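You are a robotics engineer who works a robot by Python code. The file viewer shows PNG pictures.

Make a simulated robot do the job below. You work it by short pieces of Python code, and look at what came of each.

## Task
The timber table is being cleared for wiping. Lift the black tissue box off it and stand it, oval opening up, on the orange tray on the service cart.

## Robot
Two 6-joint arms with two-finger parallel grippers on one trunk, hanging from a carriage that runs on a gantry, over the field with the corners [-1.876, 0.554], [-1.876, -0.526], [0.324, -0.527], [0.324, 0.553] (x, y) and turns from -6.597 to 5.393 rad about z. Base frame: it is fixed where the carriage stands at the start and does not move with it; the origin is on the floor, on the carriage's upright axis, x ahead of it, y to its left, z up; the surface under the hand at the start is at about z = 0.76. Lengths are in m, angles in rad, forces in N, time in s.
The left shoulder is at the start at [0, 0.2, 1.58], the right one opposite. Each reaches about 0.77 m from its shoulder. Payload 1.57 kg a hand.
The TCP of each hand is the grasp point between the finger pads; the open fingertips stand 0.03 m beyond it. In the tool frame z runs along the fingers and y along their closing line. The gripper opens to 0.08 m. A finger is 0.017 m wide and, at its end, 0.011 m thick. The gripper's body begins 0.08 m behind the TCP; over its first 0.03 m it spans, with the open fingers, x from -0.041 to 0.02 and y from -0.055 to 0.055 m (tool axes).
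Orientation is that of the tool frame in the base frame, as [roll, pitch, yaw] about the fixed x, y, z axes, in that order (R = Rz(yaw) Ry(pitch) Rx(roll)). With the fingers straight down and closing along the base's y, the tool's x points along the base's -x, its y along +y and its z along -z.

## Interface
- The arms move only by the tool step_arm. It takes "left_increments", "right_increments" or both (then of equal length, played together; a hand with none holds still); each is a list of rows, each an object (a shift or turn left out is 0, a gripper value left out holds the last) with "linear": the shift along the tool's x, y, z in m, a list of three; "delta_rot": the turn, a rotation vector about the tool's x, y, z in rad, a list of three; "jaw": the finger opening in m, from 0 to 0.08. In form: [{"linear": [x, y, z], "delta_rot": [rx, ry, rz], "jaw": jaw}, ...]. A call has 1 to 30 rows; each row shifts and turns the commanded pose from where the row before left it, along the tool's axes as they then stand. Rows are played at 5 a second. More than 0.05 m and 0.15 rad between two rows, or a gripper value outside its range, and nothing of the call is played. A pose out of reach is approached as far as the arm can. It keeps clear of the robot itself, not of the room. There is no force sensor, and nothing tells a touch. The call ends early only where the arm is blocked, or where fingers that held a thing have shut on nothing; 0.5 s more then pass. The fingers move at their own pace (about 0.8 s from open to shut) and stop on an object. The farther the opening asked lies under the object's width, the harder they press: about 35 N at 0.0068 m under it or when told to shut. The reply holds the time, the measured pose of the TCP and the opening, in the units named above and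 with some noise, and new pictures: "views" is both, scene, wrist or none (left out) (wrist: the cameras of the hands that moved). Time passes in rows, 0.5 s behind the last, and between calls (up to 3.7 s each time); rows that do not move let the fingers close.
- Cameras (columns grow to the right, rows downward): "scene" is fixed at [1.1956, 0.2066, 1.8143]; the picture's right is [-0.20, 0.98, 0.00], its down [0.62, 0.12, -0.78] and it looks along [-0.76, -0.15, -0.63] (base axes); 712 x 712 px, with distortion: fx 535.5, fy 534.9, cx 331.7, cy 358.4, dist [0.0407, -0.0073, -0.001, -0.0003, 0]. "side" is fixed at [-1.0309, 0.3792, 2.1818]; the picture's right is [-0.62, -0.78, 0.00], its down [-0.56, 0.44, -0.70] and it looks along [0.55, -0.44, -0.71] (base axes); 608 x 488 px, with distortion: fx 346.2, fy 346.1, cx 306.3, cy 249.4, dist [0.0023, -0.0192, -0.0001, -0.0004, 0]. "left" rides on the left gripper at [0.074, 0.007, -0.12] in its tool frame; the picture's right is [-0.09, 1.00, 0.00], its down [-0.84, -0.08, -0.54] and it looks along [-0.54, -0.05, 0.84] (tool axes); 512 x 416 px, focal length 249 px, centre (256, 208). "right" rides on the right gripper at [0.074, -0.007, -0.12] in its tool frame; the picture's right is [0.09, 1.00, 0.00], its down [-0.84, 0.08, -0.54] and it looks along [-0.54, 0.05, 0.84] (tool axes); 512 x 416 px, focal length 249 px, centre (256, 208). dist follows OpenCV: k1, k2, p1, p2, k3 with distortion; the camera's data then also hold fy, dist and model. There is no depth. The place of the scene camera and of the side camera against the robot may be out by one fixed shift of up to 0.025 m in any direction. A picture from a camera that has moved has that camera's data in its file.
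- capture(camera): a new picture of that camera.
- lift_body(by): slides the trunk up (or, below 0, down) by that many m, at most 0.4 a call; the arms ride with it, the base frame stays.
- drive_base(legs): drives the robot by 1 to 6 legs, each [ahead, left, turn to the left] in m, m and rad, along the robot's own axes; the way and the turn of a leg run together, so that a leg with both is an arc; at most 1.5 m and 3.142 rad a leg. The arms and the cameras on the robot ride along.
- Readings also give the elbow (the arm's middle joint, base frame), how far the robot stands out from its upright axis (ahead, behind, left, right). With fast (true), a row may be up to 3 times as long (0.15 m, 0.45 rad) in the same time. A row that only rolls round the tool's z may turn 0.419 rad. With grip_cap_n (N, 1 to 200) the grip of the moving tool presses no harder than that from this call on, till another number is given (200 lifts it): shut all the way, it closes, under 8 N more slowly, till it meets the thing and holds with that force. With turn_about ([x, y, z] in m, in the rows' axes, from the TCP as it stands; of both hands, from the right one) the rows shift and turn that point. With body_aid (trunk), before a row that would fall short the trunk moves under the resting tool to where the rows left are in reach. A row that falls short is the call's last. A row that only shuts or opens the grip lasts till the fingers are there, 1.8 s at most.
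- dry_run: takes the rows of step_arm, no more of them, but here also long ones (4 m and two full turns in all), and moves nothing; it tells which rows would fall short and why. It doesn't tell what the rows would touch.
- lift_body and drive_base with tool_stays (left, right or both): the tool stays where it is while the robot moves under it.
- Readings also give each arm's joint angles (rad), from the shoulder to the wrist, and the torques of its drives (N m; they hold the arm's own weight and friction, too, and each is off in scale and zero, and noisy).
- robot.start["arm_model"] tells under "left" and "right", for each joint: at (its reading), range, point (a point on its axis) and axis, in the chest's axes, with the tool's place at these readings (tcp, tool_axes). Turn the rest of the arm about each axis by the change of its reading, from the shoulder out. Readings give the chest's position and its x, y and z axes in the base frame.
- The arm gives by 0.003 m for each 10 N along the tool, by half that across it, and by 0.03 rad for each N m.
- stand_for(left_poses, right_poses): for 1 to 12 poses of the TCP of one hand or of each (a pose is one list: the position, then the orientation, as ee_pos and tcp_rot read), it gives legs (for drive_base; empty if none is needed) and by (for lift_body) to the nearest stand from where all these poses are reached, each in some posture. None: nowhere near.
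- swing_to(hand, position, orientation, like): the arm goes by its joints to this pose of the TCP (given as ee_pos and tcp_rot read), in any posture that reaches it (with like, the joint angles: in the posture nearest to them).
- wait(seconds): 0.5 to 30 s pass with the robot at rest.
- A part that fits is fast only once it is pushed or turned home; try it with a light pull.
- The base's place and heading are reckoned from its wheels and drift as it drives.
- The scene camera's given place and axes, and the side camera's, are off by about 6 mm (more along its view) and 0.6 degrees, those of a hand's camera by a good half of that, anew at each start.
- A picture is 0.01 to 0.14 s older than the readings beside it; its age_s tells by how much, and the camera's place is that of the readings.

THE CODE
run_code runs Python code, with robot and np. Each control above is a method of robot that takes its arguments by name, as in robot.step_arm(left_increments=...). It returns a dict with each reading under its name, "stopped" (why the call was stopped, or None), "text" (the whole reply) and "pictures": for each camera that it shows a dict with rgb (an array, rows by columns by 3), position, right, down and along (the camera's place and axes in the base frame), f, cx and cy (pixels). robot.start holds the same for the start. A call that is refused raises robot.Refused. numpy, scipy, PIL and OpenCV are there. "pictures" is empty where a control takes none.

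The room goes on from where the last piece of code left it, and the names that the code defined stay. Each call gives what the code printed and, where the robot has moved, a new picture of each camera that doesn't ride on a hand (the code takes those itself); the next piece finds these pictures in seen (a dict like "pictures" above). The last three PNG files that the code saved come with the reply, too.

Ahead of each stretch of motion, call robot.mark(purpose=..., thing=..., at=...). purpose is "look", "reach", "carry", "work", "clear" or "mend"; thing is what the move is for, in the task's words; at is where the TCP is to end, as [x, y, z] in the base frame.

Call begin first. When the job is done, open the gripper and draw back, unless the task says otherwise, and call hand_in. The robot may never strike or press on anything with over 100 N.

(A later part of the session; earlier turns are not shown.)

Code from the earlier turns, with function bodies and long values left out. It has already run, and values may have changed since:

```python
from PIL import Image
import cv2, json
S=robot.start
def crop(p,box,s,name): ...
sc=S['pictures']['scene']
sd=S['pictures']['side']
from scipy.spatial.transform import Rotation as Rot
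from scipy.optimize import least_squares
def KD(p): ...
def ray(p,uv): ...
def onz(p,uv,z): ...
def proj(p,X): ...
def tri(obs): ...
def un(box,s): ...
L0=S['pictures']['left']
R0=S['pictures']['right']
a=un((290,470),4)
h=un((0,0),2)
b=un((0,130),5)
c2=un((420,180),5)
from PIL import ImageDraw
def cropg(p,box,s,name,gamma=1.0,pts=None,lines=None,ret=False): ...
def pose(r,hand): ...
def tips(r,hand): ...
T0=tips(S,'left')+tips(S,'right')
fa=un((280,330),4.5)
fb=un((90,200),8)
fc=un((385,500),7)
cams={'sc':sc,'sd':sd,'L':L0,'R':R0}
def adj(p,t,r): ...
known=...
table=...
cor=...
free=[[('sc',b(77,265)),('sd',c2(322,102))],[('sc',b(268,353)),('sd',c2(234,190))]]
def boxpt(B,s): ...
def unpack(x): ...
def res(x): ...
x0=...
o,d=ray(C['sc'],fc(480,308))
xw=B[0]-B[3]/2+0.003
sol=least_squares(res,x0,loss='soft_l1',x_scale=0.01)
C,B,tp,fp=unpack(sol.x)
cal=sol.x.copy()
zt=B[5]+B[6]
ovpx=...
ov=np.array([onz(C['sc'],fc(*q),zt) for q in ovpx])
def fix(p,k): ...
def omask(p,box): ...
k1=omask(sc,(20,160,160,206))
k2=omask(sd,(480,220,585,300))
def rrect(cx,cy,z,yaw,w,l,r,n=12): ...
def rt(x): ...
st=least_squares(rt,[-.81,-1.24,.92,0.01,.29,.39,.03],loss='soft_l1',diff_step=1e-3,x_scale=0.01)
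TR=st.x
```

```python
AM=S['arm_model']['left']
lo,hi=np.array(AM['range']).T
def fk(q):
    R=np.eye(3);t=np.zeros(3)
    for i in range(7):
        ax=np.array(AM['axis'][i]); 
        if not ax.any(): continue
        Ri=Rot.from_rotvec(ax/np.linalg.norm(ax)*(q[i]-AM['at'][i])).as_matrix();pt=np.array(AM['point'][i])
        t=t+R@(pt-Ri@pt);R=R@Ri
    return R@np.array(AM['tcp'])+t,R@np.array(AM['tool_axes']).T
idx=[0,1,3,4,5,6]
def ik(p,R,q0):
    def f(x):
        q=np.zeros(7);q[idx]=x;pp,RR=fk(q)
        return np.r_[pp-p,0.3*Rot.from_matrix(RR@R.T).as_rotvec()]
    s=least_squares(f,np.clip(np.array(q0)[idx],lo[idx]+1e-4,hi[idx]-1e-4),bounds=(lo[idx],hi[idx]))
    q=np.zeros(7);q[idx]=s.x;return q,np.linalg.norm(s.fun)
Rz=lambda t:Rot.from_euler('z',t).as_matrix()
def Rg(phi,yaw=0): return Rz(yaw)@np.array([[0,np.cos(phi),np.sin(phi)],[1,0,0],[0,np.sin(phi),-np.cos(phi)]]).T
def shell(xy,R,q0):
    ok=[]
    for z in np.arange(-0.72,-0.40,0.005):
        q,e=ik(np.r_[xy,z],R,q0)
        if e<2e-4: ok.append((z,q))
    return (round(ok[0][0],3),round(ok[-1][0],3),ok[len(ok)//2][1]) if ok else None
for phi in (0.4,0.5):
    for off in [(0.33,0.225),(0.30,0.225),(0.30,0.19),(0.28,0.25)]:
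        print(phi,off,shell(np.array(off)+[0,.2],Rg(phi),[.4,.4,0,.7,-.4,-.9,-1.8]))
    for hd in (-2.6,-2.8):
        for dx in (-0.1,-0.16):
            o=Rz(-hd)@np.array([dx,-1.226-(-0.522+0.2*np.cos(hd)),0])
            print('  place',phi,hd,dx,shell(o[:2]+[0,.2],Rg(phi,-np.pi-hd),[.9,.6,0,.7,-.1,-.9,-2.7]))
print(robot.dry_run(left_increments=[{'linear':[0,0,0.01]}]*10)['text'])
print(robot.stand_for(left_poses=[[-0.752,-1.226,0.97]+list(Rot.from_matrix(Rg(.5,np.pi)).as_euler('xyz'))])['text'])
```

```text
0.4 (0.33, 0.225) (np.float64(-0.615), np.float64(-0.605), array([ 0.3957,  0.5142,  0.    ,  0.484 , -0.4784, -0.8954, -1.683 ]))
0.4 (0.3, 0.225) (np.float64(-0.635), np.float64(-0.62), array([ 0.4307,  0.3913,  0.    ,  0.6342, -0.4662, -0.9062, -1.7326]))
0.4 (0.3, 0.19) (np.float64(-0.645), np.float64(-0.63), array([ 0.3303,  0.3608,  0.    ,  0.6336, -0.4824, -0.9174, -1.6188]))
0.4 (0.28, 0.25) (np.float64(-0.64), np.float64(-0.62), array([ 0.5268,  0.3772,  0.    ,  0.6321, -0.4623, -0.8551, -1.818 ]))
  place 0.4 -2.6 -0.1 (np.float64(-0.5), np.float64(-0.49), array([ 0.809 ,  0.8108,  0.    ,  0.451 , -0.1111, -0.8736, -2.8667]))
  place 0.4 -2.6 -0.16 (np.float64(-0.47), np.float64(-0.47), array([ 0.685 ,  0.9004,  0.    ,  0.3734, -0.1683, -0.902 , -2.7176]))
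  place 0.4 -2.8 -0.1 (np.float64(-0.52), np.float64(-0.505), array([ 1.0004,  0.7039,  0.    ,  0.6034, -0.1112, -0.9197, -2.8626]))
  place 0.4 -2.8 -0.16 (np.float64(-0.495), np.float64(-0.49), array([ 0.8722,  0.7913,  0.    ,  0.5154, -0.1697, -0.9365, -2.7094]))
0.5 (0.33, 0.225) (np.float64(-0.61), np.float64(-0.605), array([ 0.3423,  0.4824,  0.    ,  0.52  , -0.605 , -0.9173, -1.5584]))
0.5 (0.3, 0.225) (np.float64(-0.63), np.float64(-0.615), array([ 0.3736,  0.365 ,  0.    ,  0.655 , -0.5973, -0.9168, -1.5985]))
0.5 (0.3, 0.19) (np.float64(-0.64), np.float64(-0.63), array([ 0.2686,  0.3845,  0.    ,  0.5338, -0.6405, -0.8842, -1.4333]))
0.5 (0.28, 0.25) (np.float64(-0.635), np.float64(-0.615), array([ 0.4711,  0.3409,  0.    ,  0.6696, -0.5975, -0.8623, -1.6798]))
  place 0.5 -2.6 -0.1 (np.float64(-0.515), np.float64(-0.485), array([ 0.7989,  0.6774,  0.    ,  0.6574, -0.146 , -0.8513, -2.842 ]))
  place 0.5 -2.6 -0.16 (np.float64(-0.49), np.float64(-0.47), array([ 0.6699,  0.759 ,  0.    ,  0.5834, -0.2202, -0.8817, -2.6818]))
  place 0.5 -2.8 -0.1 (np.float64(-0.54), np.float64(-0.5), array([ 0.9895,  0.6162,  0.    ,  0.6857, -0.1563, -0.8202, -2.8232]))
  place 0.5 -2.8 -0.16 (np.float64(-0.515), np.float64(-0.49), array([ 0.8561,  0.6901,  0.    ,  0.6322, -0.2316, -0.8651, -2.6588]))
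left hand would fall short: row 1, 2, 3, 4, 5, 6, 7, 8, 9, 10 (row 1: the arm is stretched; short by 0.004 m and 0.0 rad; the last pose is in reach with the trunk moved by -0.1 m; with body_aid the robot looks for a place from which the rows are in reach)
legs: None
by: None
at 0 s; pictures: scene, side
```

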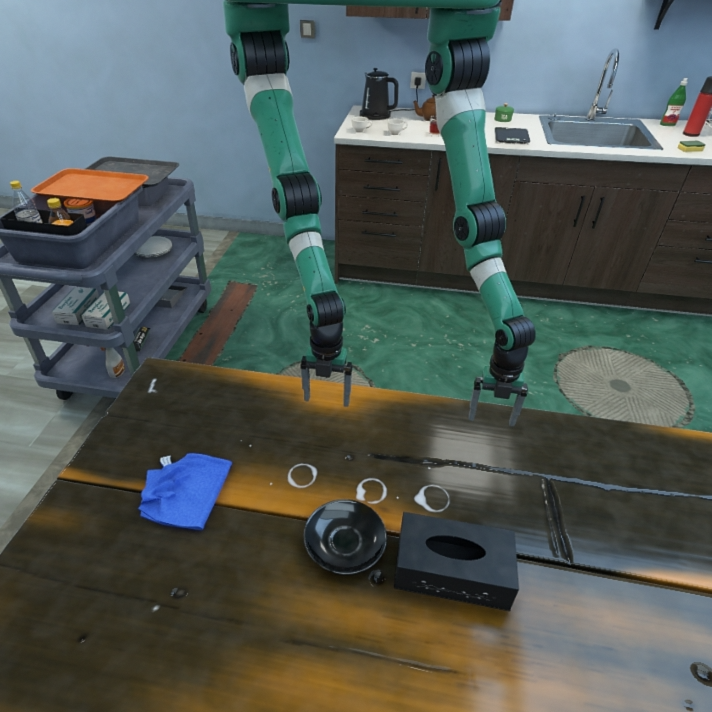

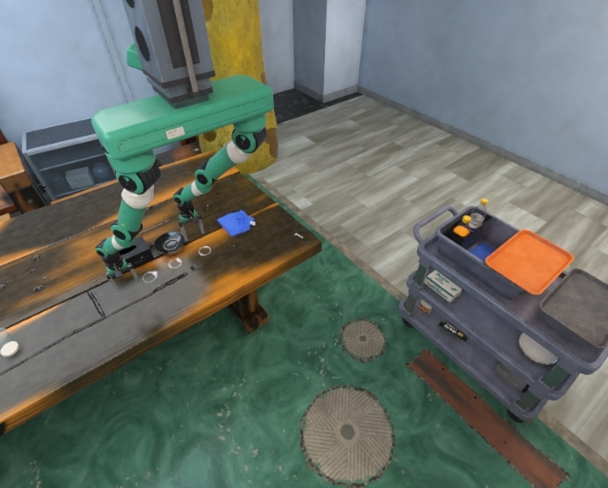

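```python
eul=lambda R:[float(v) for v in Rot.from_matrix(R).as_euler('xyz')]
for y in (-0.9,-1.05,-1.15,-1.226):
    for phi in (0.5,0.7):
        for yw in (np.pi,np.pi+0.3):
            r=robot.stand_for(left_poses=[[-0.752,y,0.97]+eul(Rg(phi,yw))])
            print(y,phi,round(yw,2),r['legs'],r['by'])
def rows_from(p0,R0_,poses,jaws=None):
    rows=[];p,R=p0,R0_
    for i,(pp,RR) in enumerate(poses):
        row={'linear':[float(v) for v in R.T@(pp-p)],'delta_rot':[float(v) for v in Rot.from_matrix(R.T@RR).as_rotvec()]}
        if jaws is not None and jaws[i] is not None: row['jaw']=float(jaws[i])
        rows.append(row);p,R=pp,RR
    return rows
def ease(n,k=0.25):
    t=(np.arange(n)+.5)/n;v=np.minimum(1,np.minimum(t,1-t)/k);s=np.cumsum(v);return s/s[-1]
q0=np.array(S['left_joint angles'])
PHI=0.5
q1,e=ik(np.array([0.28,0.45,-0.625]),Rg(PHI),[.4,.4,0,.7,-.4,-.9,-1.8]);print(q1,e)
hd=-2.8;o=Rz(-hd)@np.array([-.11,-1.226-(-0.522+0.2*np.cos(hd)),0])
q2,e=ik(o+[0,.2,-0.515],Rg(PHI,-np.pi-hd),[.9,.6,0,.7,-.1,-.9,-2.7]);print(q2,e)
P=[fk(q0+(q1-q0)*s) for s in ease(16)]+[fk(q1+(q2-q1)*s) for s in ease(12)]
print(np.array([p for p,R in P]))
print(robot.dry_run(left_increments=rows_from(*fk(q0),P))['text'])
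```

```text
-0.9 0.5 3.14 [[-0.7499, -0.5234, 0.0], [0.0, 0.0, -1.571]] -0.3
-0.9 0.5 3.44 [[-0.75, -0.45, 0.0], [0.0, 0.0, -1.571]] -0.3
-0.9 0.7 3.14 [[-0.5999, -0.5234, 0.0], [0.0, 0.0, -0.262]] -0.4
-0.9 0.7 3.44 [[-0.6749, -0.5234, 0.0]] -0.4
-1.05 0.5 3.14 [[-0.6749, -0.5234, 0.0], [0.0, 0.0, -1.571]] -0.4
-1.05 0.5 3.44 [[-0.8249, -0.5233, 0.0], [0.0, 0.0, -1.571]] -0.4
-1.05 0.7 3.14 [[-0.7499, -0.5234, 0.0], [0.0, 0.0, -1.571]] -0.4
-1.05 0.7 3.44 [[-0.8249, -0.5233, 0.0], [0.0, 0.0, -1.571]] -0.4
-1.15 0.5 3.14 None None
-1.15 0.5 3.44 None None
-1.15 0.7 3.14 None None
-1.15 0.7 3.44 [[-0.8999, -0.5233, 0.0], [0.0, 0.0, -1.571]] -0.4
-1.226 0.5 3.14 None None
-1.226 0.5 3.44 None None
-1.226 0.7 3.14 None None
-1.226 0.7 3.44 None None
[ 0.4711  0.3409  0.      0.6696 -0.5975 -0.8623 -1.6798] 2.2185612174724375e-13
[ 0.9665  0.6188  0.      0.7035 -0.1674 -0.8439 -2.7979] 1.0741726323558461e-12
[[ 0.2705  0.3863 -0.6496]
 [ 0.2699  0.3884 -0.6496]
 [ 0.269   0.392  -0.6496]
 [ 0.268   0.3969 -0.6494]
 [ 0.2673  0.4026 -0.6487]
 [ 0.267   0.4084 -0.6475]
 [ 0.2671  0.414  -0.646 ]
 [ 0.2677  0.4197 -0.6441]
 [ 0.2687  0.4252 -0.6418]
 [ 0.2701  0.4306 -0.6392]
 [ 0.272   0.4358 -0.6361]
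 [ 0.2743  0.4408 -0.6328]
 [ 0.2766  0.4449 -0.6295]
 [ 0.2784  0.4478 -0.6271]
 [ 0.2796  0.4495 -0.6255]
 [ 0.28    0.45   -0.625 ]
 [ 0.281   0.453  -0.6236]
 [ 0.2837  0.4621 -0.6193]
 [ 0.2877  0.4779 -0.6117]
 [ 0.2914  0.498  -0.6018]
 [ 0.2937  0.5191 -0.591 ]
 [ 0.2946  0.5412 -0.5793]
 [ 0.2938  0.5642 -0.5666]
 [ 0.2912  0.5878 -0.5531]
 [ 0.2868  0.612  -0.5385]
 [ 0.2815  0.6325 -0.5257]
 [ 0.2777  0.6448 -0.5177]
 [ 0.2763  0.6489 -0.515 ]]
every row is in reach
at 0 s; pictures: scene, side
```

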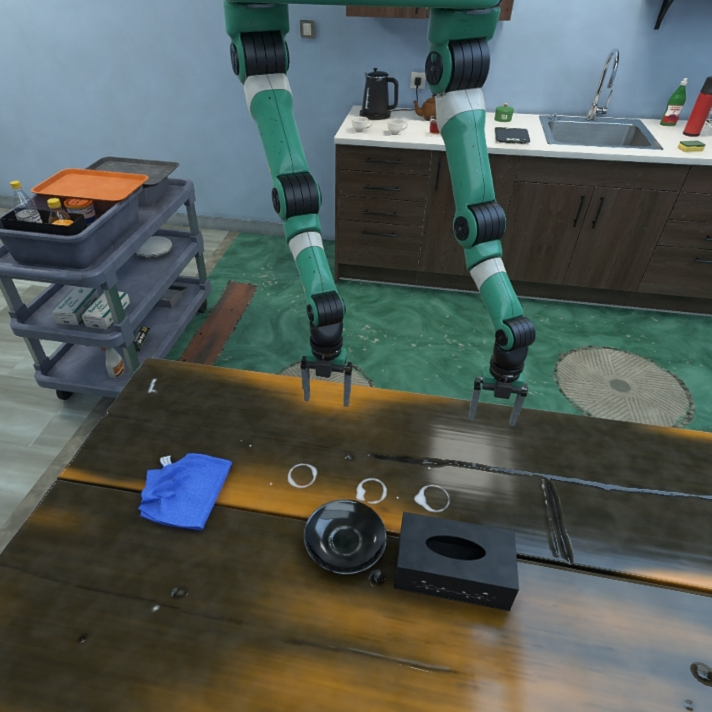

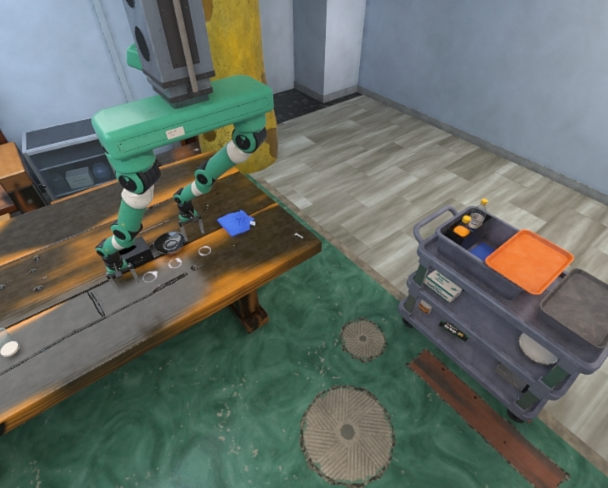

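```python
G=np.array([0.536,0.325,0.831])
robot.mark(purpose='reach',thing='black tissue box',at=[float(v) for v in G])
r=robot.drive_base(legs=[[0.24,-0.115,0]])
print(r['text'])
def chest(r): return np.array(r['chest position']),np.array(r['chest axes']).T
def jpath(r,pt,Rt,n,start=None):
    # joint-space path to world pose, ends tied to start pose and the target
    cp,cR=chest(r);qa=np.array(r['left_joint angles'])
    ps,Rs=start if start is not None else pose(r,'left')
    qb,e=ik(cR.T@(pt-cp),cR.T@Rt,qa+np.array([0,-.05,0,.1,0,0,0]))
    assert e<5e-4,(qb,e)
    pa,Ra=fk(qa);dp=ps-(cp+cR@pa);dr=Rot.from_matrix(Rs@(cR@Ra).T).as_rotvec()
    P=[]
    for s in ease(n):
        p,R=fk(qa+(qb-qa)*s);P.append((cp+cR@p+dp*(1-s),Rot.from_rotvec(dr*(1-s)).as_matrix()@cR@R))
    return (ps,Rs),P,qb
if not r['stopped']:
    cp,cR=chest(r);RG=Rg(PHI,-0.008)
    sh=shell((cR.T@(G-cp))[:2],cR.T@RG,q1);print(sh)
    pre=np.r_[G[:2],cp[2]+(sh[0]+sh[1])/2]
    s0,P,qb=jpath(r,pre,RG,16);print(pre,qb)
    rows=rows_from(*s0,P,[None]*5+[0.07]+[None]*10)
    d=robot.dry_run(left_increments=rows)['text'];print(d)
    if 'every row' in d:
        r=robot.step_arm(left_increments=rows,views='wrist');cmd=P[-1];print(r['text'])
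        L1=r['pictures']['left'];r1=r
        def boxlines(B): return [[boxpt(B,(*s,t)) for s in[(-1,-1),(-1,1),(1,1),(1,-1),(-1,-1)]] for t in (1,)]
        cropg(L1,(0,0,512,416),2,'a.png',0.6,lines=boxlines(B))
```

```text
time_s: 2.0
left_ee_pos: [0.5132, 0.2706, 0.9308]
left_tcp_rot: [3.141, 0.0, 3.138]
left_grip_width: 0.0802
left_joint angles: [0.602, 0.424, 0.0, 0.536, -0.002, -0.96, -0.602]
left_joint torques: [0.03, 6.25, -0.27, 2.57, 0.09, 0.07, 0.04]
left_elbow: [0.3656, 0.1706, 1.3178]
right_ee_pos: [0.5764, -0.1083, 0.983]
right_tcp_rot: [-3.141, 0.0, 3.14]
right_grip_width: 0.0801
right_joint angles: [-0.552, 0.702, 0.0, 0.258, 0.0, -0.96, 0.552]
right_joint torques: [0.36, 14.77, -0.07, 2.1, -0.04, 0.0, -0.03]
right_elbow: [0.4289, -0.1975, 1.37]
trunk travel left (down, up): [-0.579, 0.057]
robot x, y, heading: [0.2413, -0.1142, -0.004]
stands out: [0.386, 0.094, 0.441, 0.286]
chest position: [0.2423, -0.1147, 1.5806]
chest axes: [[1.0, -0.003, 0.0], [0.003, 1.0, 0.0], [0.0, 0.0, 1.0]]
(np.float64(-0.63), np.float64(-0.615), array([ 0.4281,  0.3559,  0.    ,  0.6709, -0.5922, -0.8939, -1.6569]))
[0.536  0.325  0.9581] [ 0.4281  0.3694  0.      0.6334 -0.6033 -0.8741 -1.6394]
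every row is in reach
time_s: 5.7
left_ee_pos: [0.5367, 0.3246, 0.9582]
left_tcp_rot: [-3.141, -0.496, 1.564]
left_grip_width: 0.0697
left_joint angles: [0.429, 0.372, 0.0, 0.632, -0.597, -0.876, -1.644]
left_joint torques: [0.41, 6.13, -0.08, 2.71, -0.35, 0.03, 0.03]
left_elbow: [0.3701, 0.1429, 1.3089]
right_ee_pos: [0.5775, -0.1087, 0.9829]
right_tcp_rot: [-3.141, 0.0, 3.14]
right_grip_width: 0.0801
right_joint angles: [-0.552, 0.702, 0.0, 0.258, 0.0, -0.96, 0.552]
right_joint torques: [0.42, 15.16, 0.05, 1.95, 0.04, -0.1, -0.06]
right_elbow: [0.4289, -0.1975, 1.37]
left joints allow a turn about the tool's z of: [1.396, -4.538]
trunk travel left (down, up): [-0.579, 0.057]
robot x, y, heading: [0.2418, -0.1145, -0.004]
stands out: [0.386, 0.094, 0.462, 0.286]
chest position: [0.2428, -0.115, 1.5806]
chest axes: [[1.0, -0.003, 0.0], [0.003, 1.0, 0.0], [0.0, 0.0, 1.0]]
at 6 s; pictures: scene, side, a.png
```

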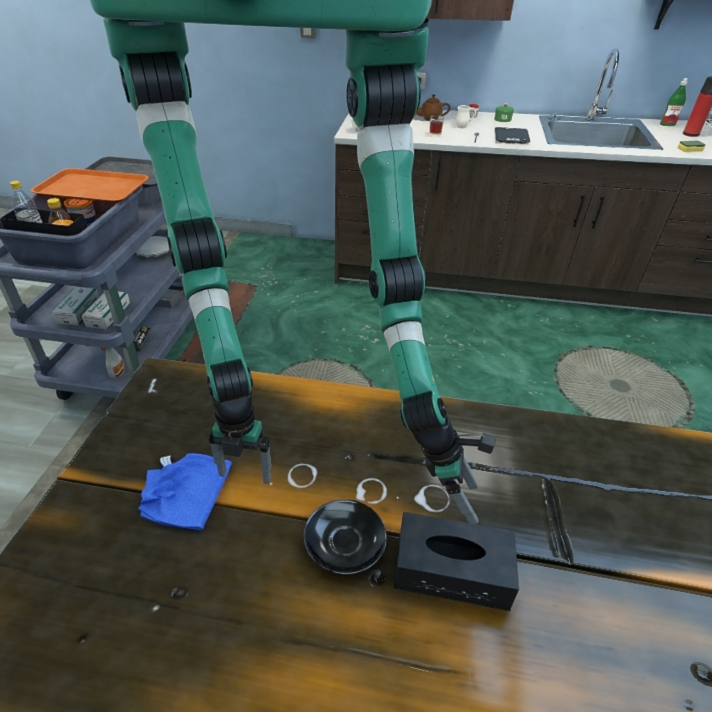

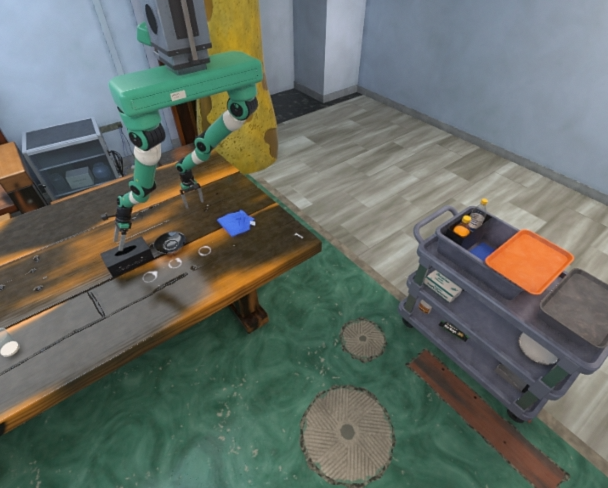

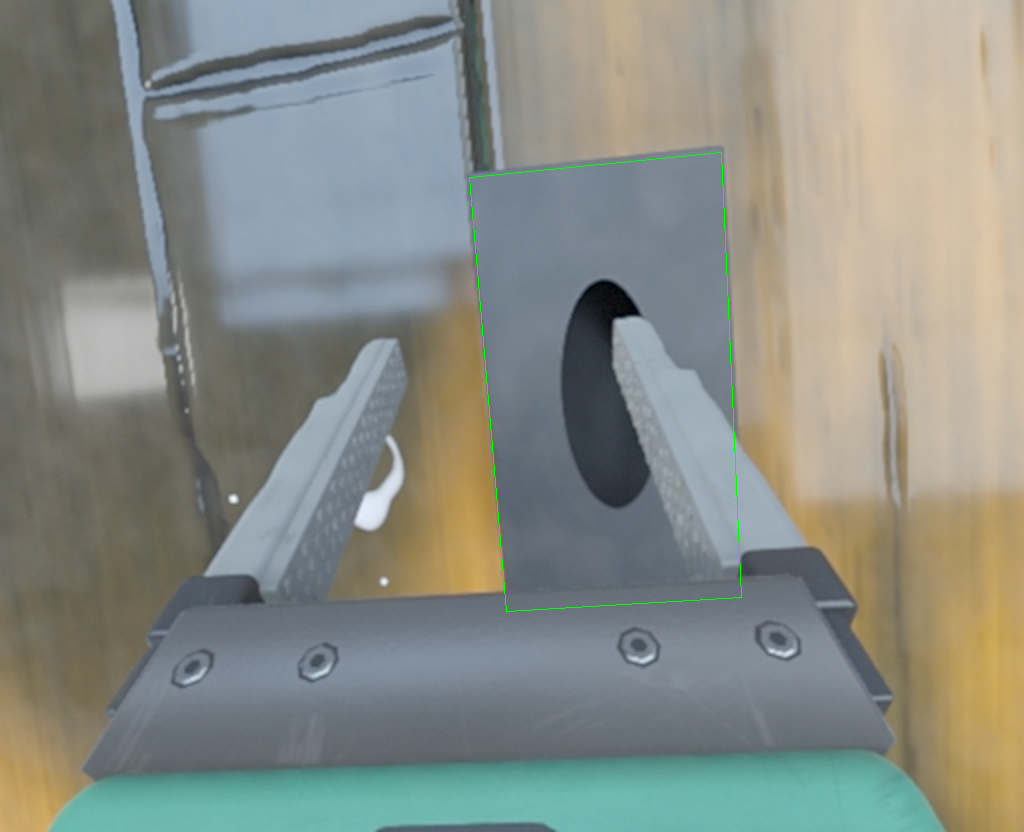

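```python
print([onz(L1,h(*q),zt) for q in [(603,279),(620,508),(562,385),(489,395)]])
print('tips',tips(r1,'left'),[onz(L1,h(*q),0.936) for q in [(613,319),(645,316),(397,338)]])
r=robot.lift_body(by=-0.098);print(r['text'])
L2=robot.capture(camera='left')['pictures']['left'];r2=r
cropg(L2,(0,0,512,416),2,'a.png',0.6,lines=boxlines(B))
s2=robot.capture(camera='scene')['pictures']['scene']
cropg(fix(s2,'sc'),(380,450,540,620),5,'b.png',0.6,lines=boxlines(B))
```

```text
[array([0.5811, 0.3776, 0.8445]), array([0.5812, 0.2602, 0.8445]), array([0.5564, 0.3264, 0.8445]), array([0.5186, 0.3246, 0.8445])]
tips [array([0.4964, 0.3391, 0.9318]), array([0.5771, 0.3386, 0.9318])] [array([0.5696, 0.3482, 0.936 ]), array([0.5798, 0.3482, 0.936 ]), array([0.4984, 0.3486, 0.936 ])]
time_s: 7.5
left_ee_pos: [0.5365, 0.3252, 0.8594]
left_tcp_rot: [3.141, -0.496, 1.566]
left_grip_width: 0.0697
left_joint angles: [0.429, 0.374, 0.0, 0.63, -0.597, -0.874, -1.642]
left_joint torques: [0.0, 6.52, -0.47, 2.31, -0.53, 0.15, 0.1]
left_elbow: [0.3696, 0.1451, 1.2074]
right_ee_pos: [0.5785, -0.1088, 0.8854]
right_tcp_rot: [-3.141, 0.0, 3.14]
right_grip_width: 0.0801
right_joint angles: [-0.55, 0.702, 0.0, 0.26, 0.0, -0.962, 0.55]
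right_joint torques: [0.33, 14.58, -0.07, 1.92, 0.02, 0.04, -0.06]
right_elbow: [0.4301, -0.1991, 1.2734]
trunk travel left (down, up): [-0.481, 0.155]
robot x, y, heading: [0.2418, -0.1145, -0.004]
stands out: [0.387, 0.094, 0.463, 0.286]
chest position: [0.2408, -0.1149, 1.4827]
chest axes: [[1.0, -0.003, 0.0], [0.003, 1.0, 0.0], [0.0, 0.0, 1.0]]
at 7 s; pictures: scene, side, a.png, b.png
```

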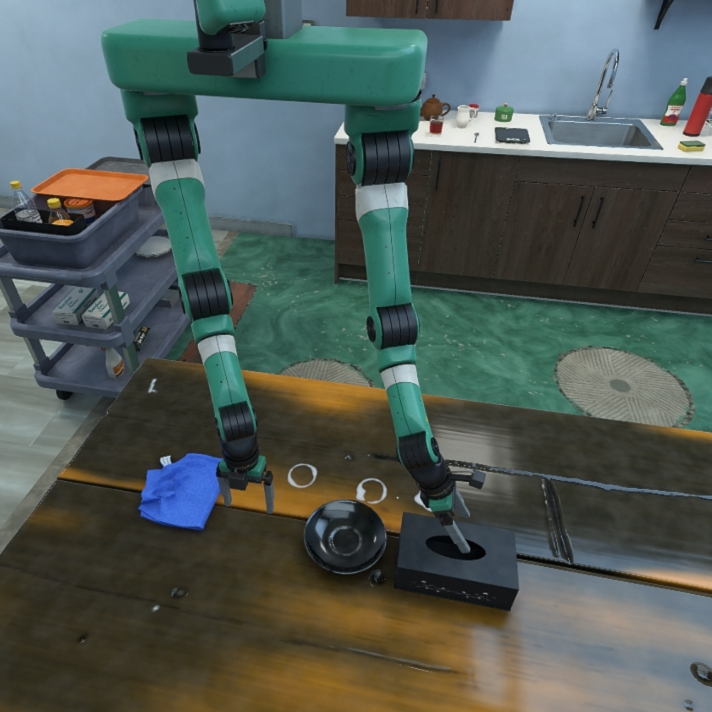

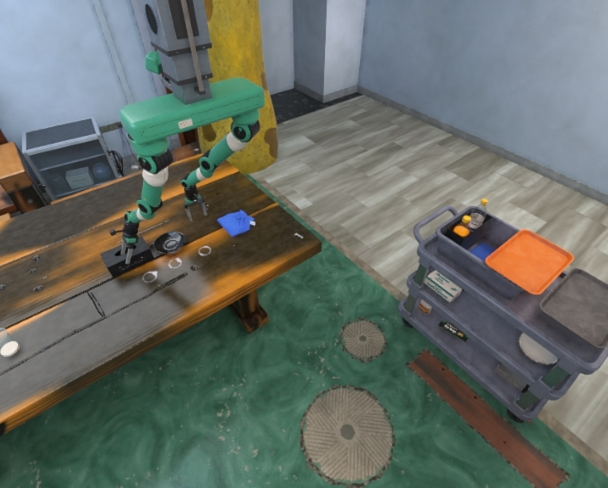

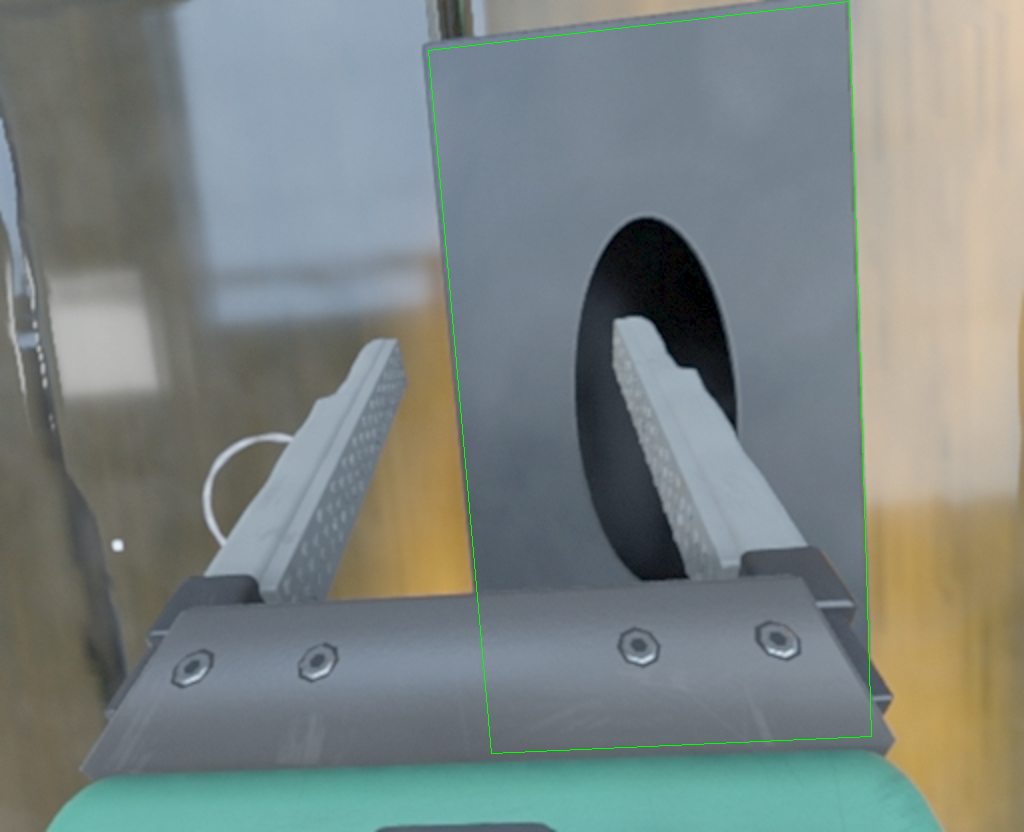

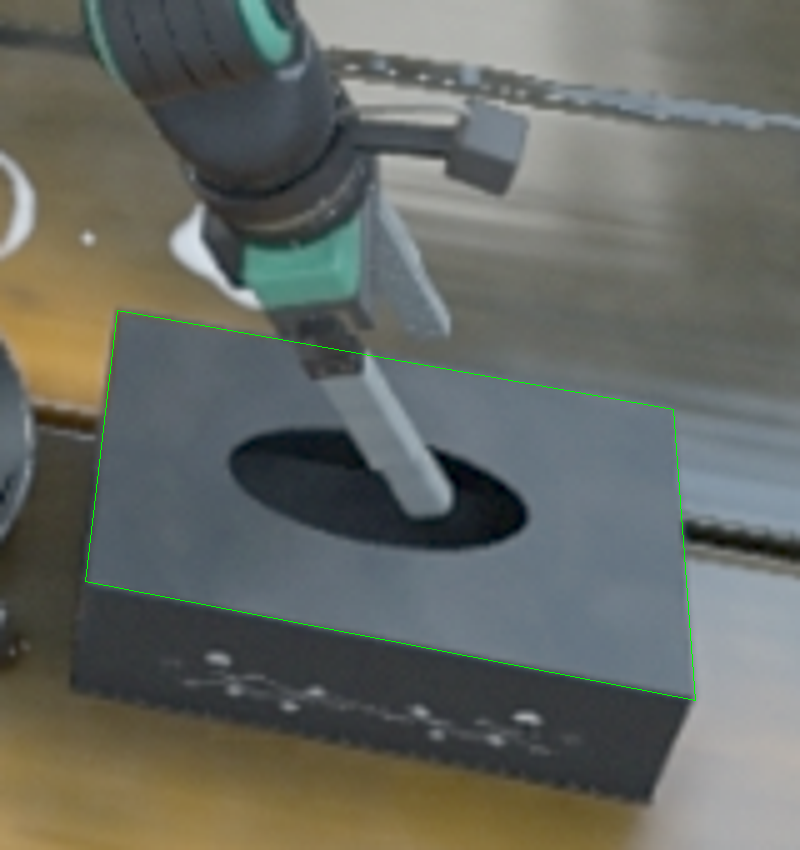

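```python
r=robot.lift_body(by=-0.030);print(r['stopped'],r['left_ee_pos'],r['left_joint torques'])
def avg(n=8):
    rs=[robot.capture(camera='left') for _ in range(n)]
    o=dict(rs[-1])
    for k in('left_ee_pos','left_joint torques','left_joint angles','chest position','robot x, y, heading','right_ee_pos'):
        if k in o: o[k]=np.mean([x[k] for x in rs],0)
    return o
if not r['stopped']:
    r=robot.step_arm(left_increments=[{'jaw':0.0}],views='wrist');print(r['text'])
    r3=r;L3=r['pictures']['left']
    cropg(L3,(0,0,512,416),2,'a.png',0.6,lines=boxlines(B))
    s3=robot.capture(camera='scene');print(s3['text'])
    cropg(fix(s3['pictures']['scene'],'sc'),(380,450,540,620),5,'b.png',0.6,lines=boxlines(B))
```

```text
None [0.5371, 0.3249, 0.8305] [0.1, 6.38, -0.2, 2.41, -0.55, 0.15, 0.1]
time_s: 9.2
left_ee_pos: [0.5367, 0.3245, 0.8306]
left_tcp_rot: [3.14, -0.503, 1.565]
left_grip_width: 0.0384
left_joint angles: [0.424, 0.372, 0.0, 0.628, -0.607, -0.874, -1.63]
left_joint torques: [0.25, 6.05, -0.26, 2.83, -0.5, -0.09, 0.03]
left_elbow: [0.3731, 0.1421, 1.1821]
right_ee_pos: [0.5773, -0.1098, 0.8549]
right_tcp_rot: [-3.141, 0.0, 3.14]
right_grip_width: 0.0801
right_joint angles: [-0.55, 0.702, 0.0, 0.26, 0.0, -0.962, 0.55]
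right_joint torques: [0.36, 15.19, 0.01, 1.92, 0.03, -0.1, -0.06]
right_elbow: [0.4298, -0.2013, 1.2418]
left joints allow a turn about the tool's z of: [1.396, -4.538]
trunk travel left (down, up): [-0.451, 0.185]
robot x, y, heading: [0.2418, -0.1144, -0.004]
stands out: [0.387, 0.094, 0.462, 0.286]
chest position: [0.2413, -0.115, 1.4535]
chest axes: [[1.0, -0.003, 0.0], [0.003, 1.0, 0.0], [0.0, 0.0, 1.0]]
taken
at 9 s; pictures: scene, side, a.png, b.png
```

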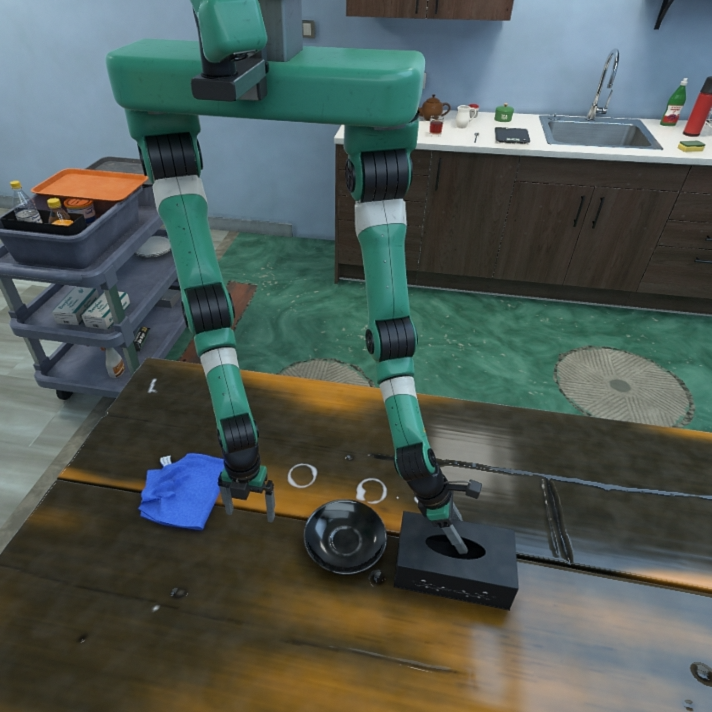

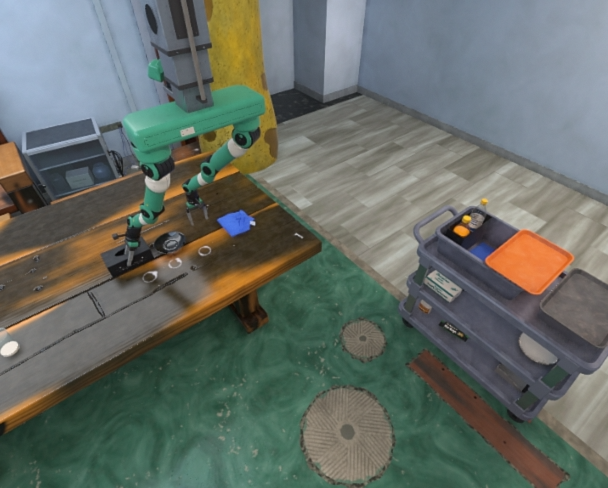

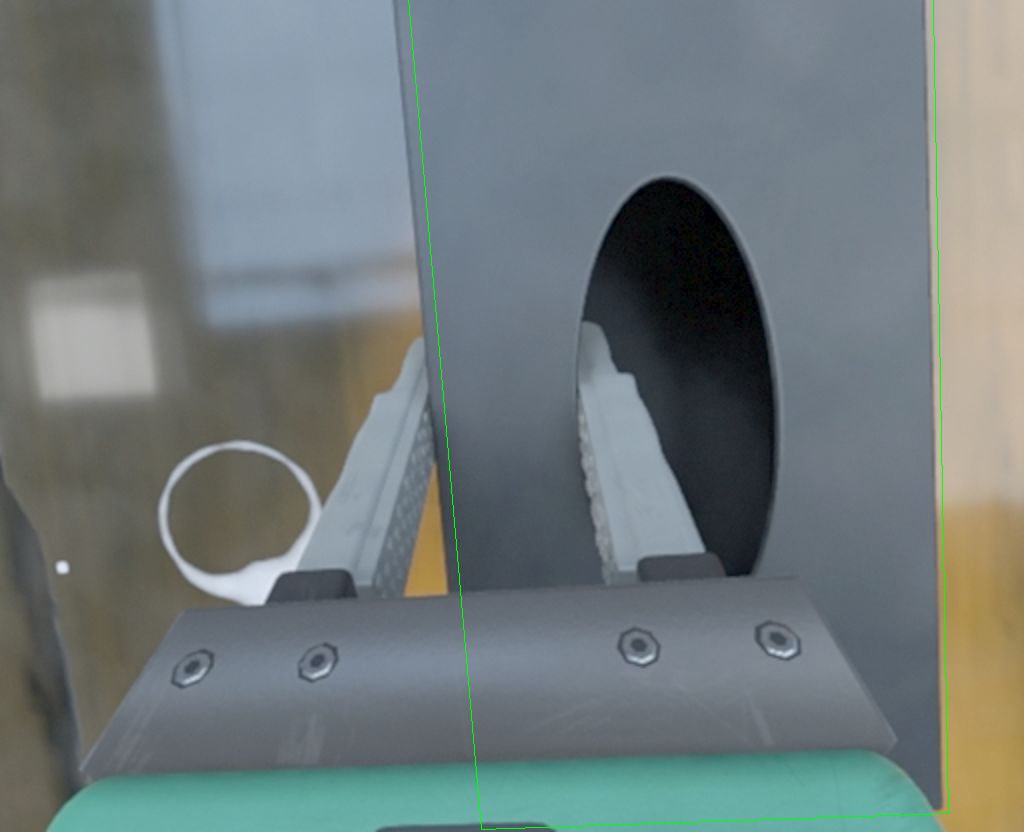

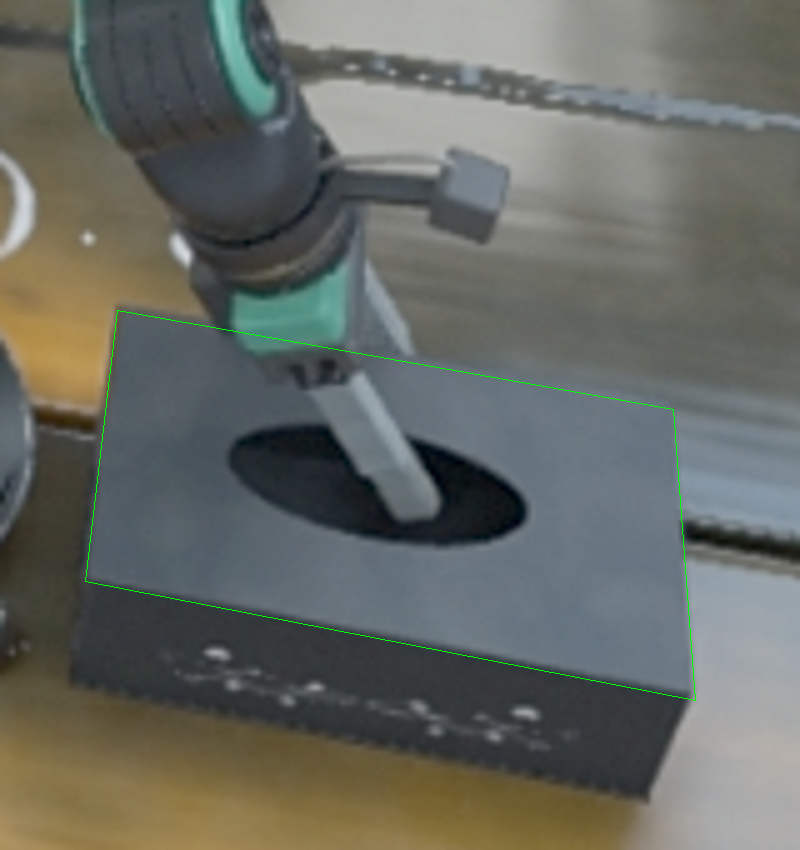

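```python
robot.mark(purpose='carry',thing='black tissue box',at=[-0.752,-1.226,0.972])
r=robot.lift_body(by=0.125);print(r['text']);r4=r
L4=robot.capture(camera='left')['pictures']['left']
B4=B.copy();B4[5]+=0.125
cropg(L4,(0,0,512,416),2,'a.png',0.6,lines=boxlines(B4))
s4=robot.capture(camera='scene')['pictures']['scene']
cropg(fix(s4,'sc'),(380,420,560,620),5,'b.png',0.6,lines=boxlines(B4))
```

```text
time_s: 11.2
left_ee_pos: [0.5367, 0.3252, 0.9544]
left_tcp_rot: [-3.138, -0.503, 1.564]
left_grip_width: 0.0384
left_joint angles: [0.422, 0.379, 0.0, 0.618, -0.611, -0.874, -1.627]
left_joint torques: [0.07, 7.29, -0.3, 3.32, -0.6, 0.12, 0.09]
left_elbow: [0.3716, 0.1431, 1.3082]
right_ee_pos: [0.5773, -0.109, 0.9794]
right_tcp_rot: [-3.141, 0.0, 3.14]
right_grip_width: 0.0801
right_joint angles: [-0.552, 0.696, 0.0, 0.265, 0.0, -0.962, 0.552]
right_joint torques: [0.55, 15.69, -0.04, 2.2, 0.02, -0.17, -0.06]
right_elbow: [0.4309, -0.201, 1.3663]
trunk travel left (down, up): [-0.576, 0.06]
robot x, y, heading: [0.2418, -0.1145, -0.004]
stands out: [0.385, 0.094, 0.462, 0.286]
chest position: [0.2417, -0.1133, 1.5776]
chest axes: [[1.0, -0.003, -0.0002], [0.003, 1.0, -0.0002], [0.0002, 0.0002, 1.0]]
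at 11 s; pictures: scene, side, a.png, b.png
```

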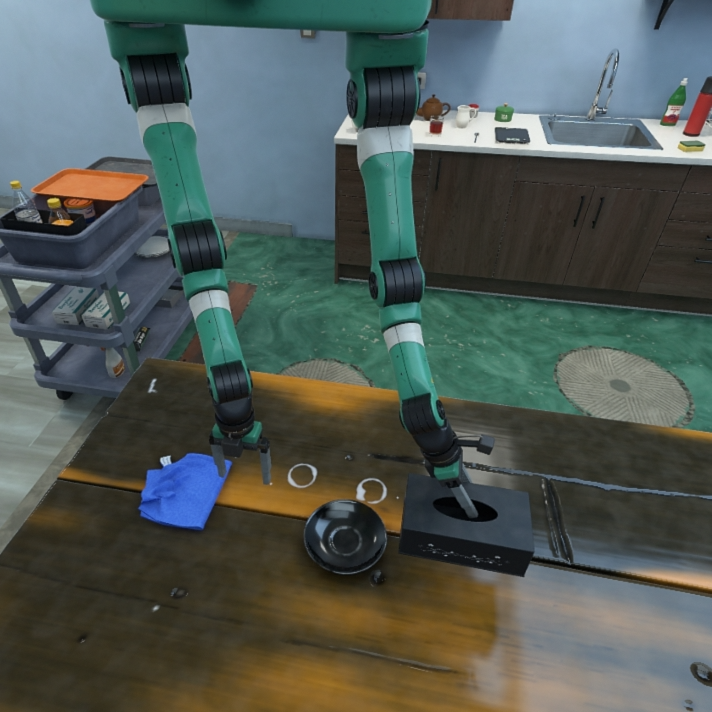

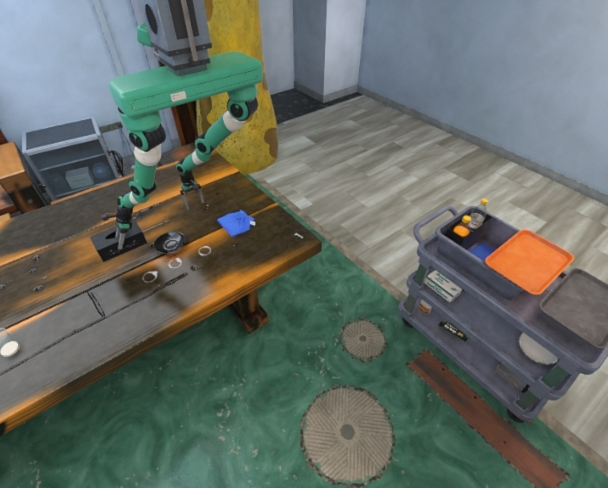

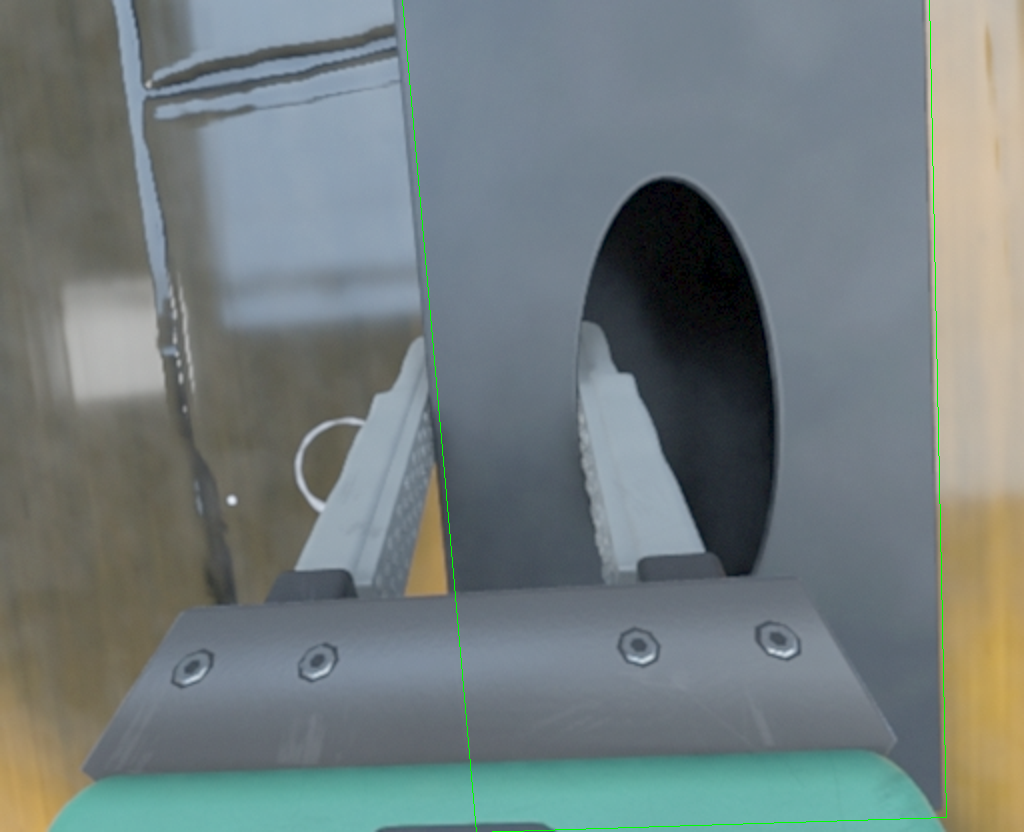

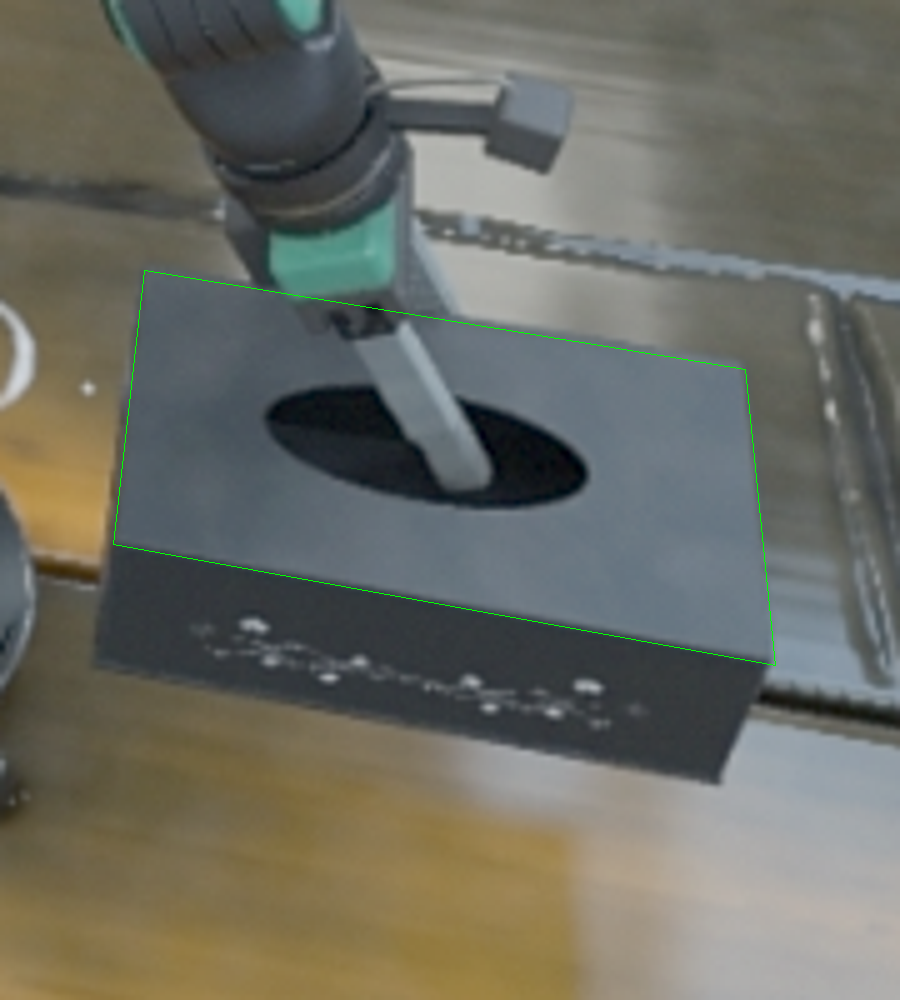

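```python
pg,Rgr=pose(r3,'left')
Bg=B.copy();Bg[0]=0.5785;Bg[1]=0.3205
box_t=np.array([Rgr.T@(boxpt(Bg,(sx,sy,t))-pg) for t in(0,1) for sx,sy in[(-1,-1),(-1,1),(1,1),(1,-1)]])
def V(th): return np.eye(2) if abs(th)<1e-6 else np.array([[np.sin(th),np.cos(th)-1],[1-np.cos(th),np.sin(th)]])/th
def leg(a_,b_):
    th=b_[2]-a_[2];return [float(v) for v in np.linalg.solve(V(th),Rz(-a_[2])[:2,:2]@(np.array(b_[:2])-a_[:2]))]+[float(th)]
def sim(a_,legs,arc=True,n=6):
    out=[];a_=np.array(a_,float)
    for l in legs:
        for s in np.linspace(0,1,n+1)[1:]:
            M=V(l[2]*s) if arc else np.eye(2)
            out.append(np.r_[a_[:2]+Rz(a_[2])[:2,:2]@M@np.array(l[:2])*s,a_[2]+l[2]*s])
        a_=out[-1]
    return np.array(out)
a0=np.array(r4['robot x, y, heading']);p4,R4=pose(r4,'left')
loc=(box_t@R4.T+p4-np.r_[a0[:2],0])@Rz(a0[2])
end=np.array([-0.68,-0.22,-2.85]);mid=np.array([-0.23,-0.13,-1.42])
legs=[leg(a0,mid),leg(mid,end)];print(legs)
for arc in(True,False):
    print(arc)
    for s in sim(a0,legs,arc):
        W=loc@Rz(s[2]).T+np.r_[s[:2],0];print(s,'box',W.mean(0)[:2],'min y',W[W[:,1].argmin()][:2])
print('handle',[onz(C['sd'],q,0.92) for q in[(416,226),(450,207)]],'pillar',onz(C['sd'],(250,172),0))
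```

```text
[[-0.37783665257962235, -0.3483677686184532, -1.416], [0.34536953314902613, -0.3622124064340238, -1.4300000000000002]]
True
[ 0.1724 -0.1644 -0.24  ] box [0.6015 0.1806] min y [0.6347 0.0567]
[ 0.0932 -0.1966 -0.476 ] box [0.5912 0.0385] min y [ 0.5944 -0.0898]
[ 0.0088 -0.2094 -0.712 ] box [ 0.5478 -0.0973] min y [ 0.521  -0.2228]
[-0.0764 -0.2022 -0.948 ] box [ 0.474  -0.2192] min y [ 0.4185 -0.3349]
[-0.1575 -0.1752 -1.184 ] box [ 0.3737 -0.3204] min y [ 0.2927 -0.4199]
[-0.23 -0.13 -1.42] box [ 0.2524 -0.3954] min y [ 0.1505 -0.4732]
[-0.2884 -0.1893 -1.6583] box [ 0.1178 -0.5611] min y [ 0.2241 -0.6329]
[-0.3591 -0.2331 -1.8967] box [-0.0522 -0.6903] min y [ 0.0342 -0.7852]
[-0.4382 -0.259  -2.135 ] box [-0.2479 -0.7757] min y [-0.1864 -0.8883]
[-0.5212 -0.2656 -2.3733] box [-0.4582 -0.8126] min y [-0.425  -0.9365]
[-0.6033 -0.2523 -2.6117] box [-0.6713 -0.7987] min y [-0.6683 -0.927 ]
[-0.68 -0.22 -2.85] box [-0.875  -0.7349] min y [-0.9024 -0.8603]
False
[ 0.1786 -0.1723 -0.24  ] box [0.6077 0.1727] min y [0.6409 0.0487]
[ 0.1154 -0.2301 -0.476 ] box [0.6133 0.005 ] min y [ 0.6165 -0.1233]
[ 0.0522 -0.2879 -0.712 ] box [ 0.5913 -0.1758] min y [ 0.5644 -0.3013]
[-0.011  -0.3457 -0.948 ] box [ 0.5393 -0.3627] min y [ 0.4839 -0.4785]
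[-0.0742 -0.4035 -1.184 ] box [ 0.4569 -0.5488] min y [ 0.3759 -0.6483]
[-0.1374 -0.4614 -1.42  ] box [ 0.345  -0.7267] min y [ 0.243  -0.8046]
[-0.1885 -0.5273 -1.6583] box [ 0.2177 -0.8991] min y [ 0.324  -0.9709]
[-0.2395 -0.5933 -1.8967] box [ 0.0674 -1.0505] min y [ 0.1538 -1.1454]
[-0.2905 -0.6593 -2.135 ] box [-0.1002 -1.176 ] min y [-0.0387 -1.2886]
[-0.3416 -0.7253 -2.3733] box [-0.2786 -1.2723] min y [-0.2454 -1.3962]
[-0.3926 -0.7912 -2.6117] box [-0.4606 -1.3376] min y [-0.4576 -1.4659]
[-0.4436 -0.8572 -2.85  ] box [-0.6387 -1.3721] min y [-0.6661 -1.4975]
handle [array([-0.2948, -0.988 ,  0.92  ]), array([-0.3096, -1.2757,  0.92  ])] pillar [ 1.9837 -1.2264  0.    ]
at 11 s; pictures: none, as the robot has not moved
```

```python
end=np.array([-0.66,-0.15,-2.85]);mid=np.array([-0.22,-0.11,-1.42])
r=robot.drive_base(legs=[leg(a0,mid)]);a1=np.array(r['robot x, y, heading']);print(r['stopped'],a1,r['left_grip_width'],r['time_s'])
r5=r
if not r['stopped'] and np.linalg.norm(a1-mid)<0.06 and r['left_grip_width']>0.03:
    sd5=robot.capture(camera='side')['pictures']['side'];sc5=r['pictures']['scene']
    r=robot.drive_base(legs=[leg(a1,end)]);print(r['text']);r6=r
    L6=robot.capture(camera='left')['pictures']['left']
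    cropg(L6,(0,0,512,416),2,'a.png',0.7,lines=[rrect(*TR)])
    R6=robot.capture(camera='right')['pictures']['right']
    cropg(R6,(0,0,512,416),2,'b.png',0.7)
```

```text
None [-0.2193 -0.1066 -1.414 ] 0.0384 15.1
time_s: 19.0
left_ee_pos: [-0.8077, -0.6652, 0.956]
left_tcp_rot: [-3.137, -0.503, -1.274]
left_grip_width: 0.0384
left_joint angles: [0.424, 0.368, 0.0, 0.639, -0.604, -0.883, -1.637]
left_joint torques: [0.08, 6.75, -0.15, 3.66, -0.56, 0.29, 0.09]
left_elbow: [-0.7048, -0.4412, 1.3074]
right_ee_pos: [-0.9779, -0.2653, 0.9788]
right_tcp_rot: [-3.141, -0.001, 0.301]
right_grip_width: 0.0801
right_joint angles: [-0.552, 0.698, 0.0, 0.264, 0.0, -0.962, 0.55]
right_joint torques: [0.12, 15.22, 0.04, 1.98, -0.07, -0.11, -0.02]
right_elbow: [-0.8618, -0.1348, 1.3662]
trunk travel left (down, up): [-0.577, 0.059]
robot x, y, heading: [-0.6587, -0.1582, -2.84]
stands out: [0.386, 0.094, 0.462, 0.286]
chest position: [-0.6592, -0.1579, 1.5785]
chest axes: [[-0.9549, -0.297, -0.0002], [0.297, -0.9549, 0.0], [-0.0002, -0.0001, 1.0]]
cut short: leg 1
at 19 s; pictures: scene, side, a.png, b.png
```

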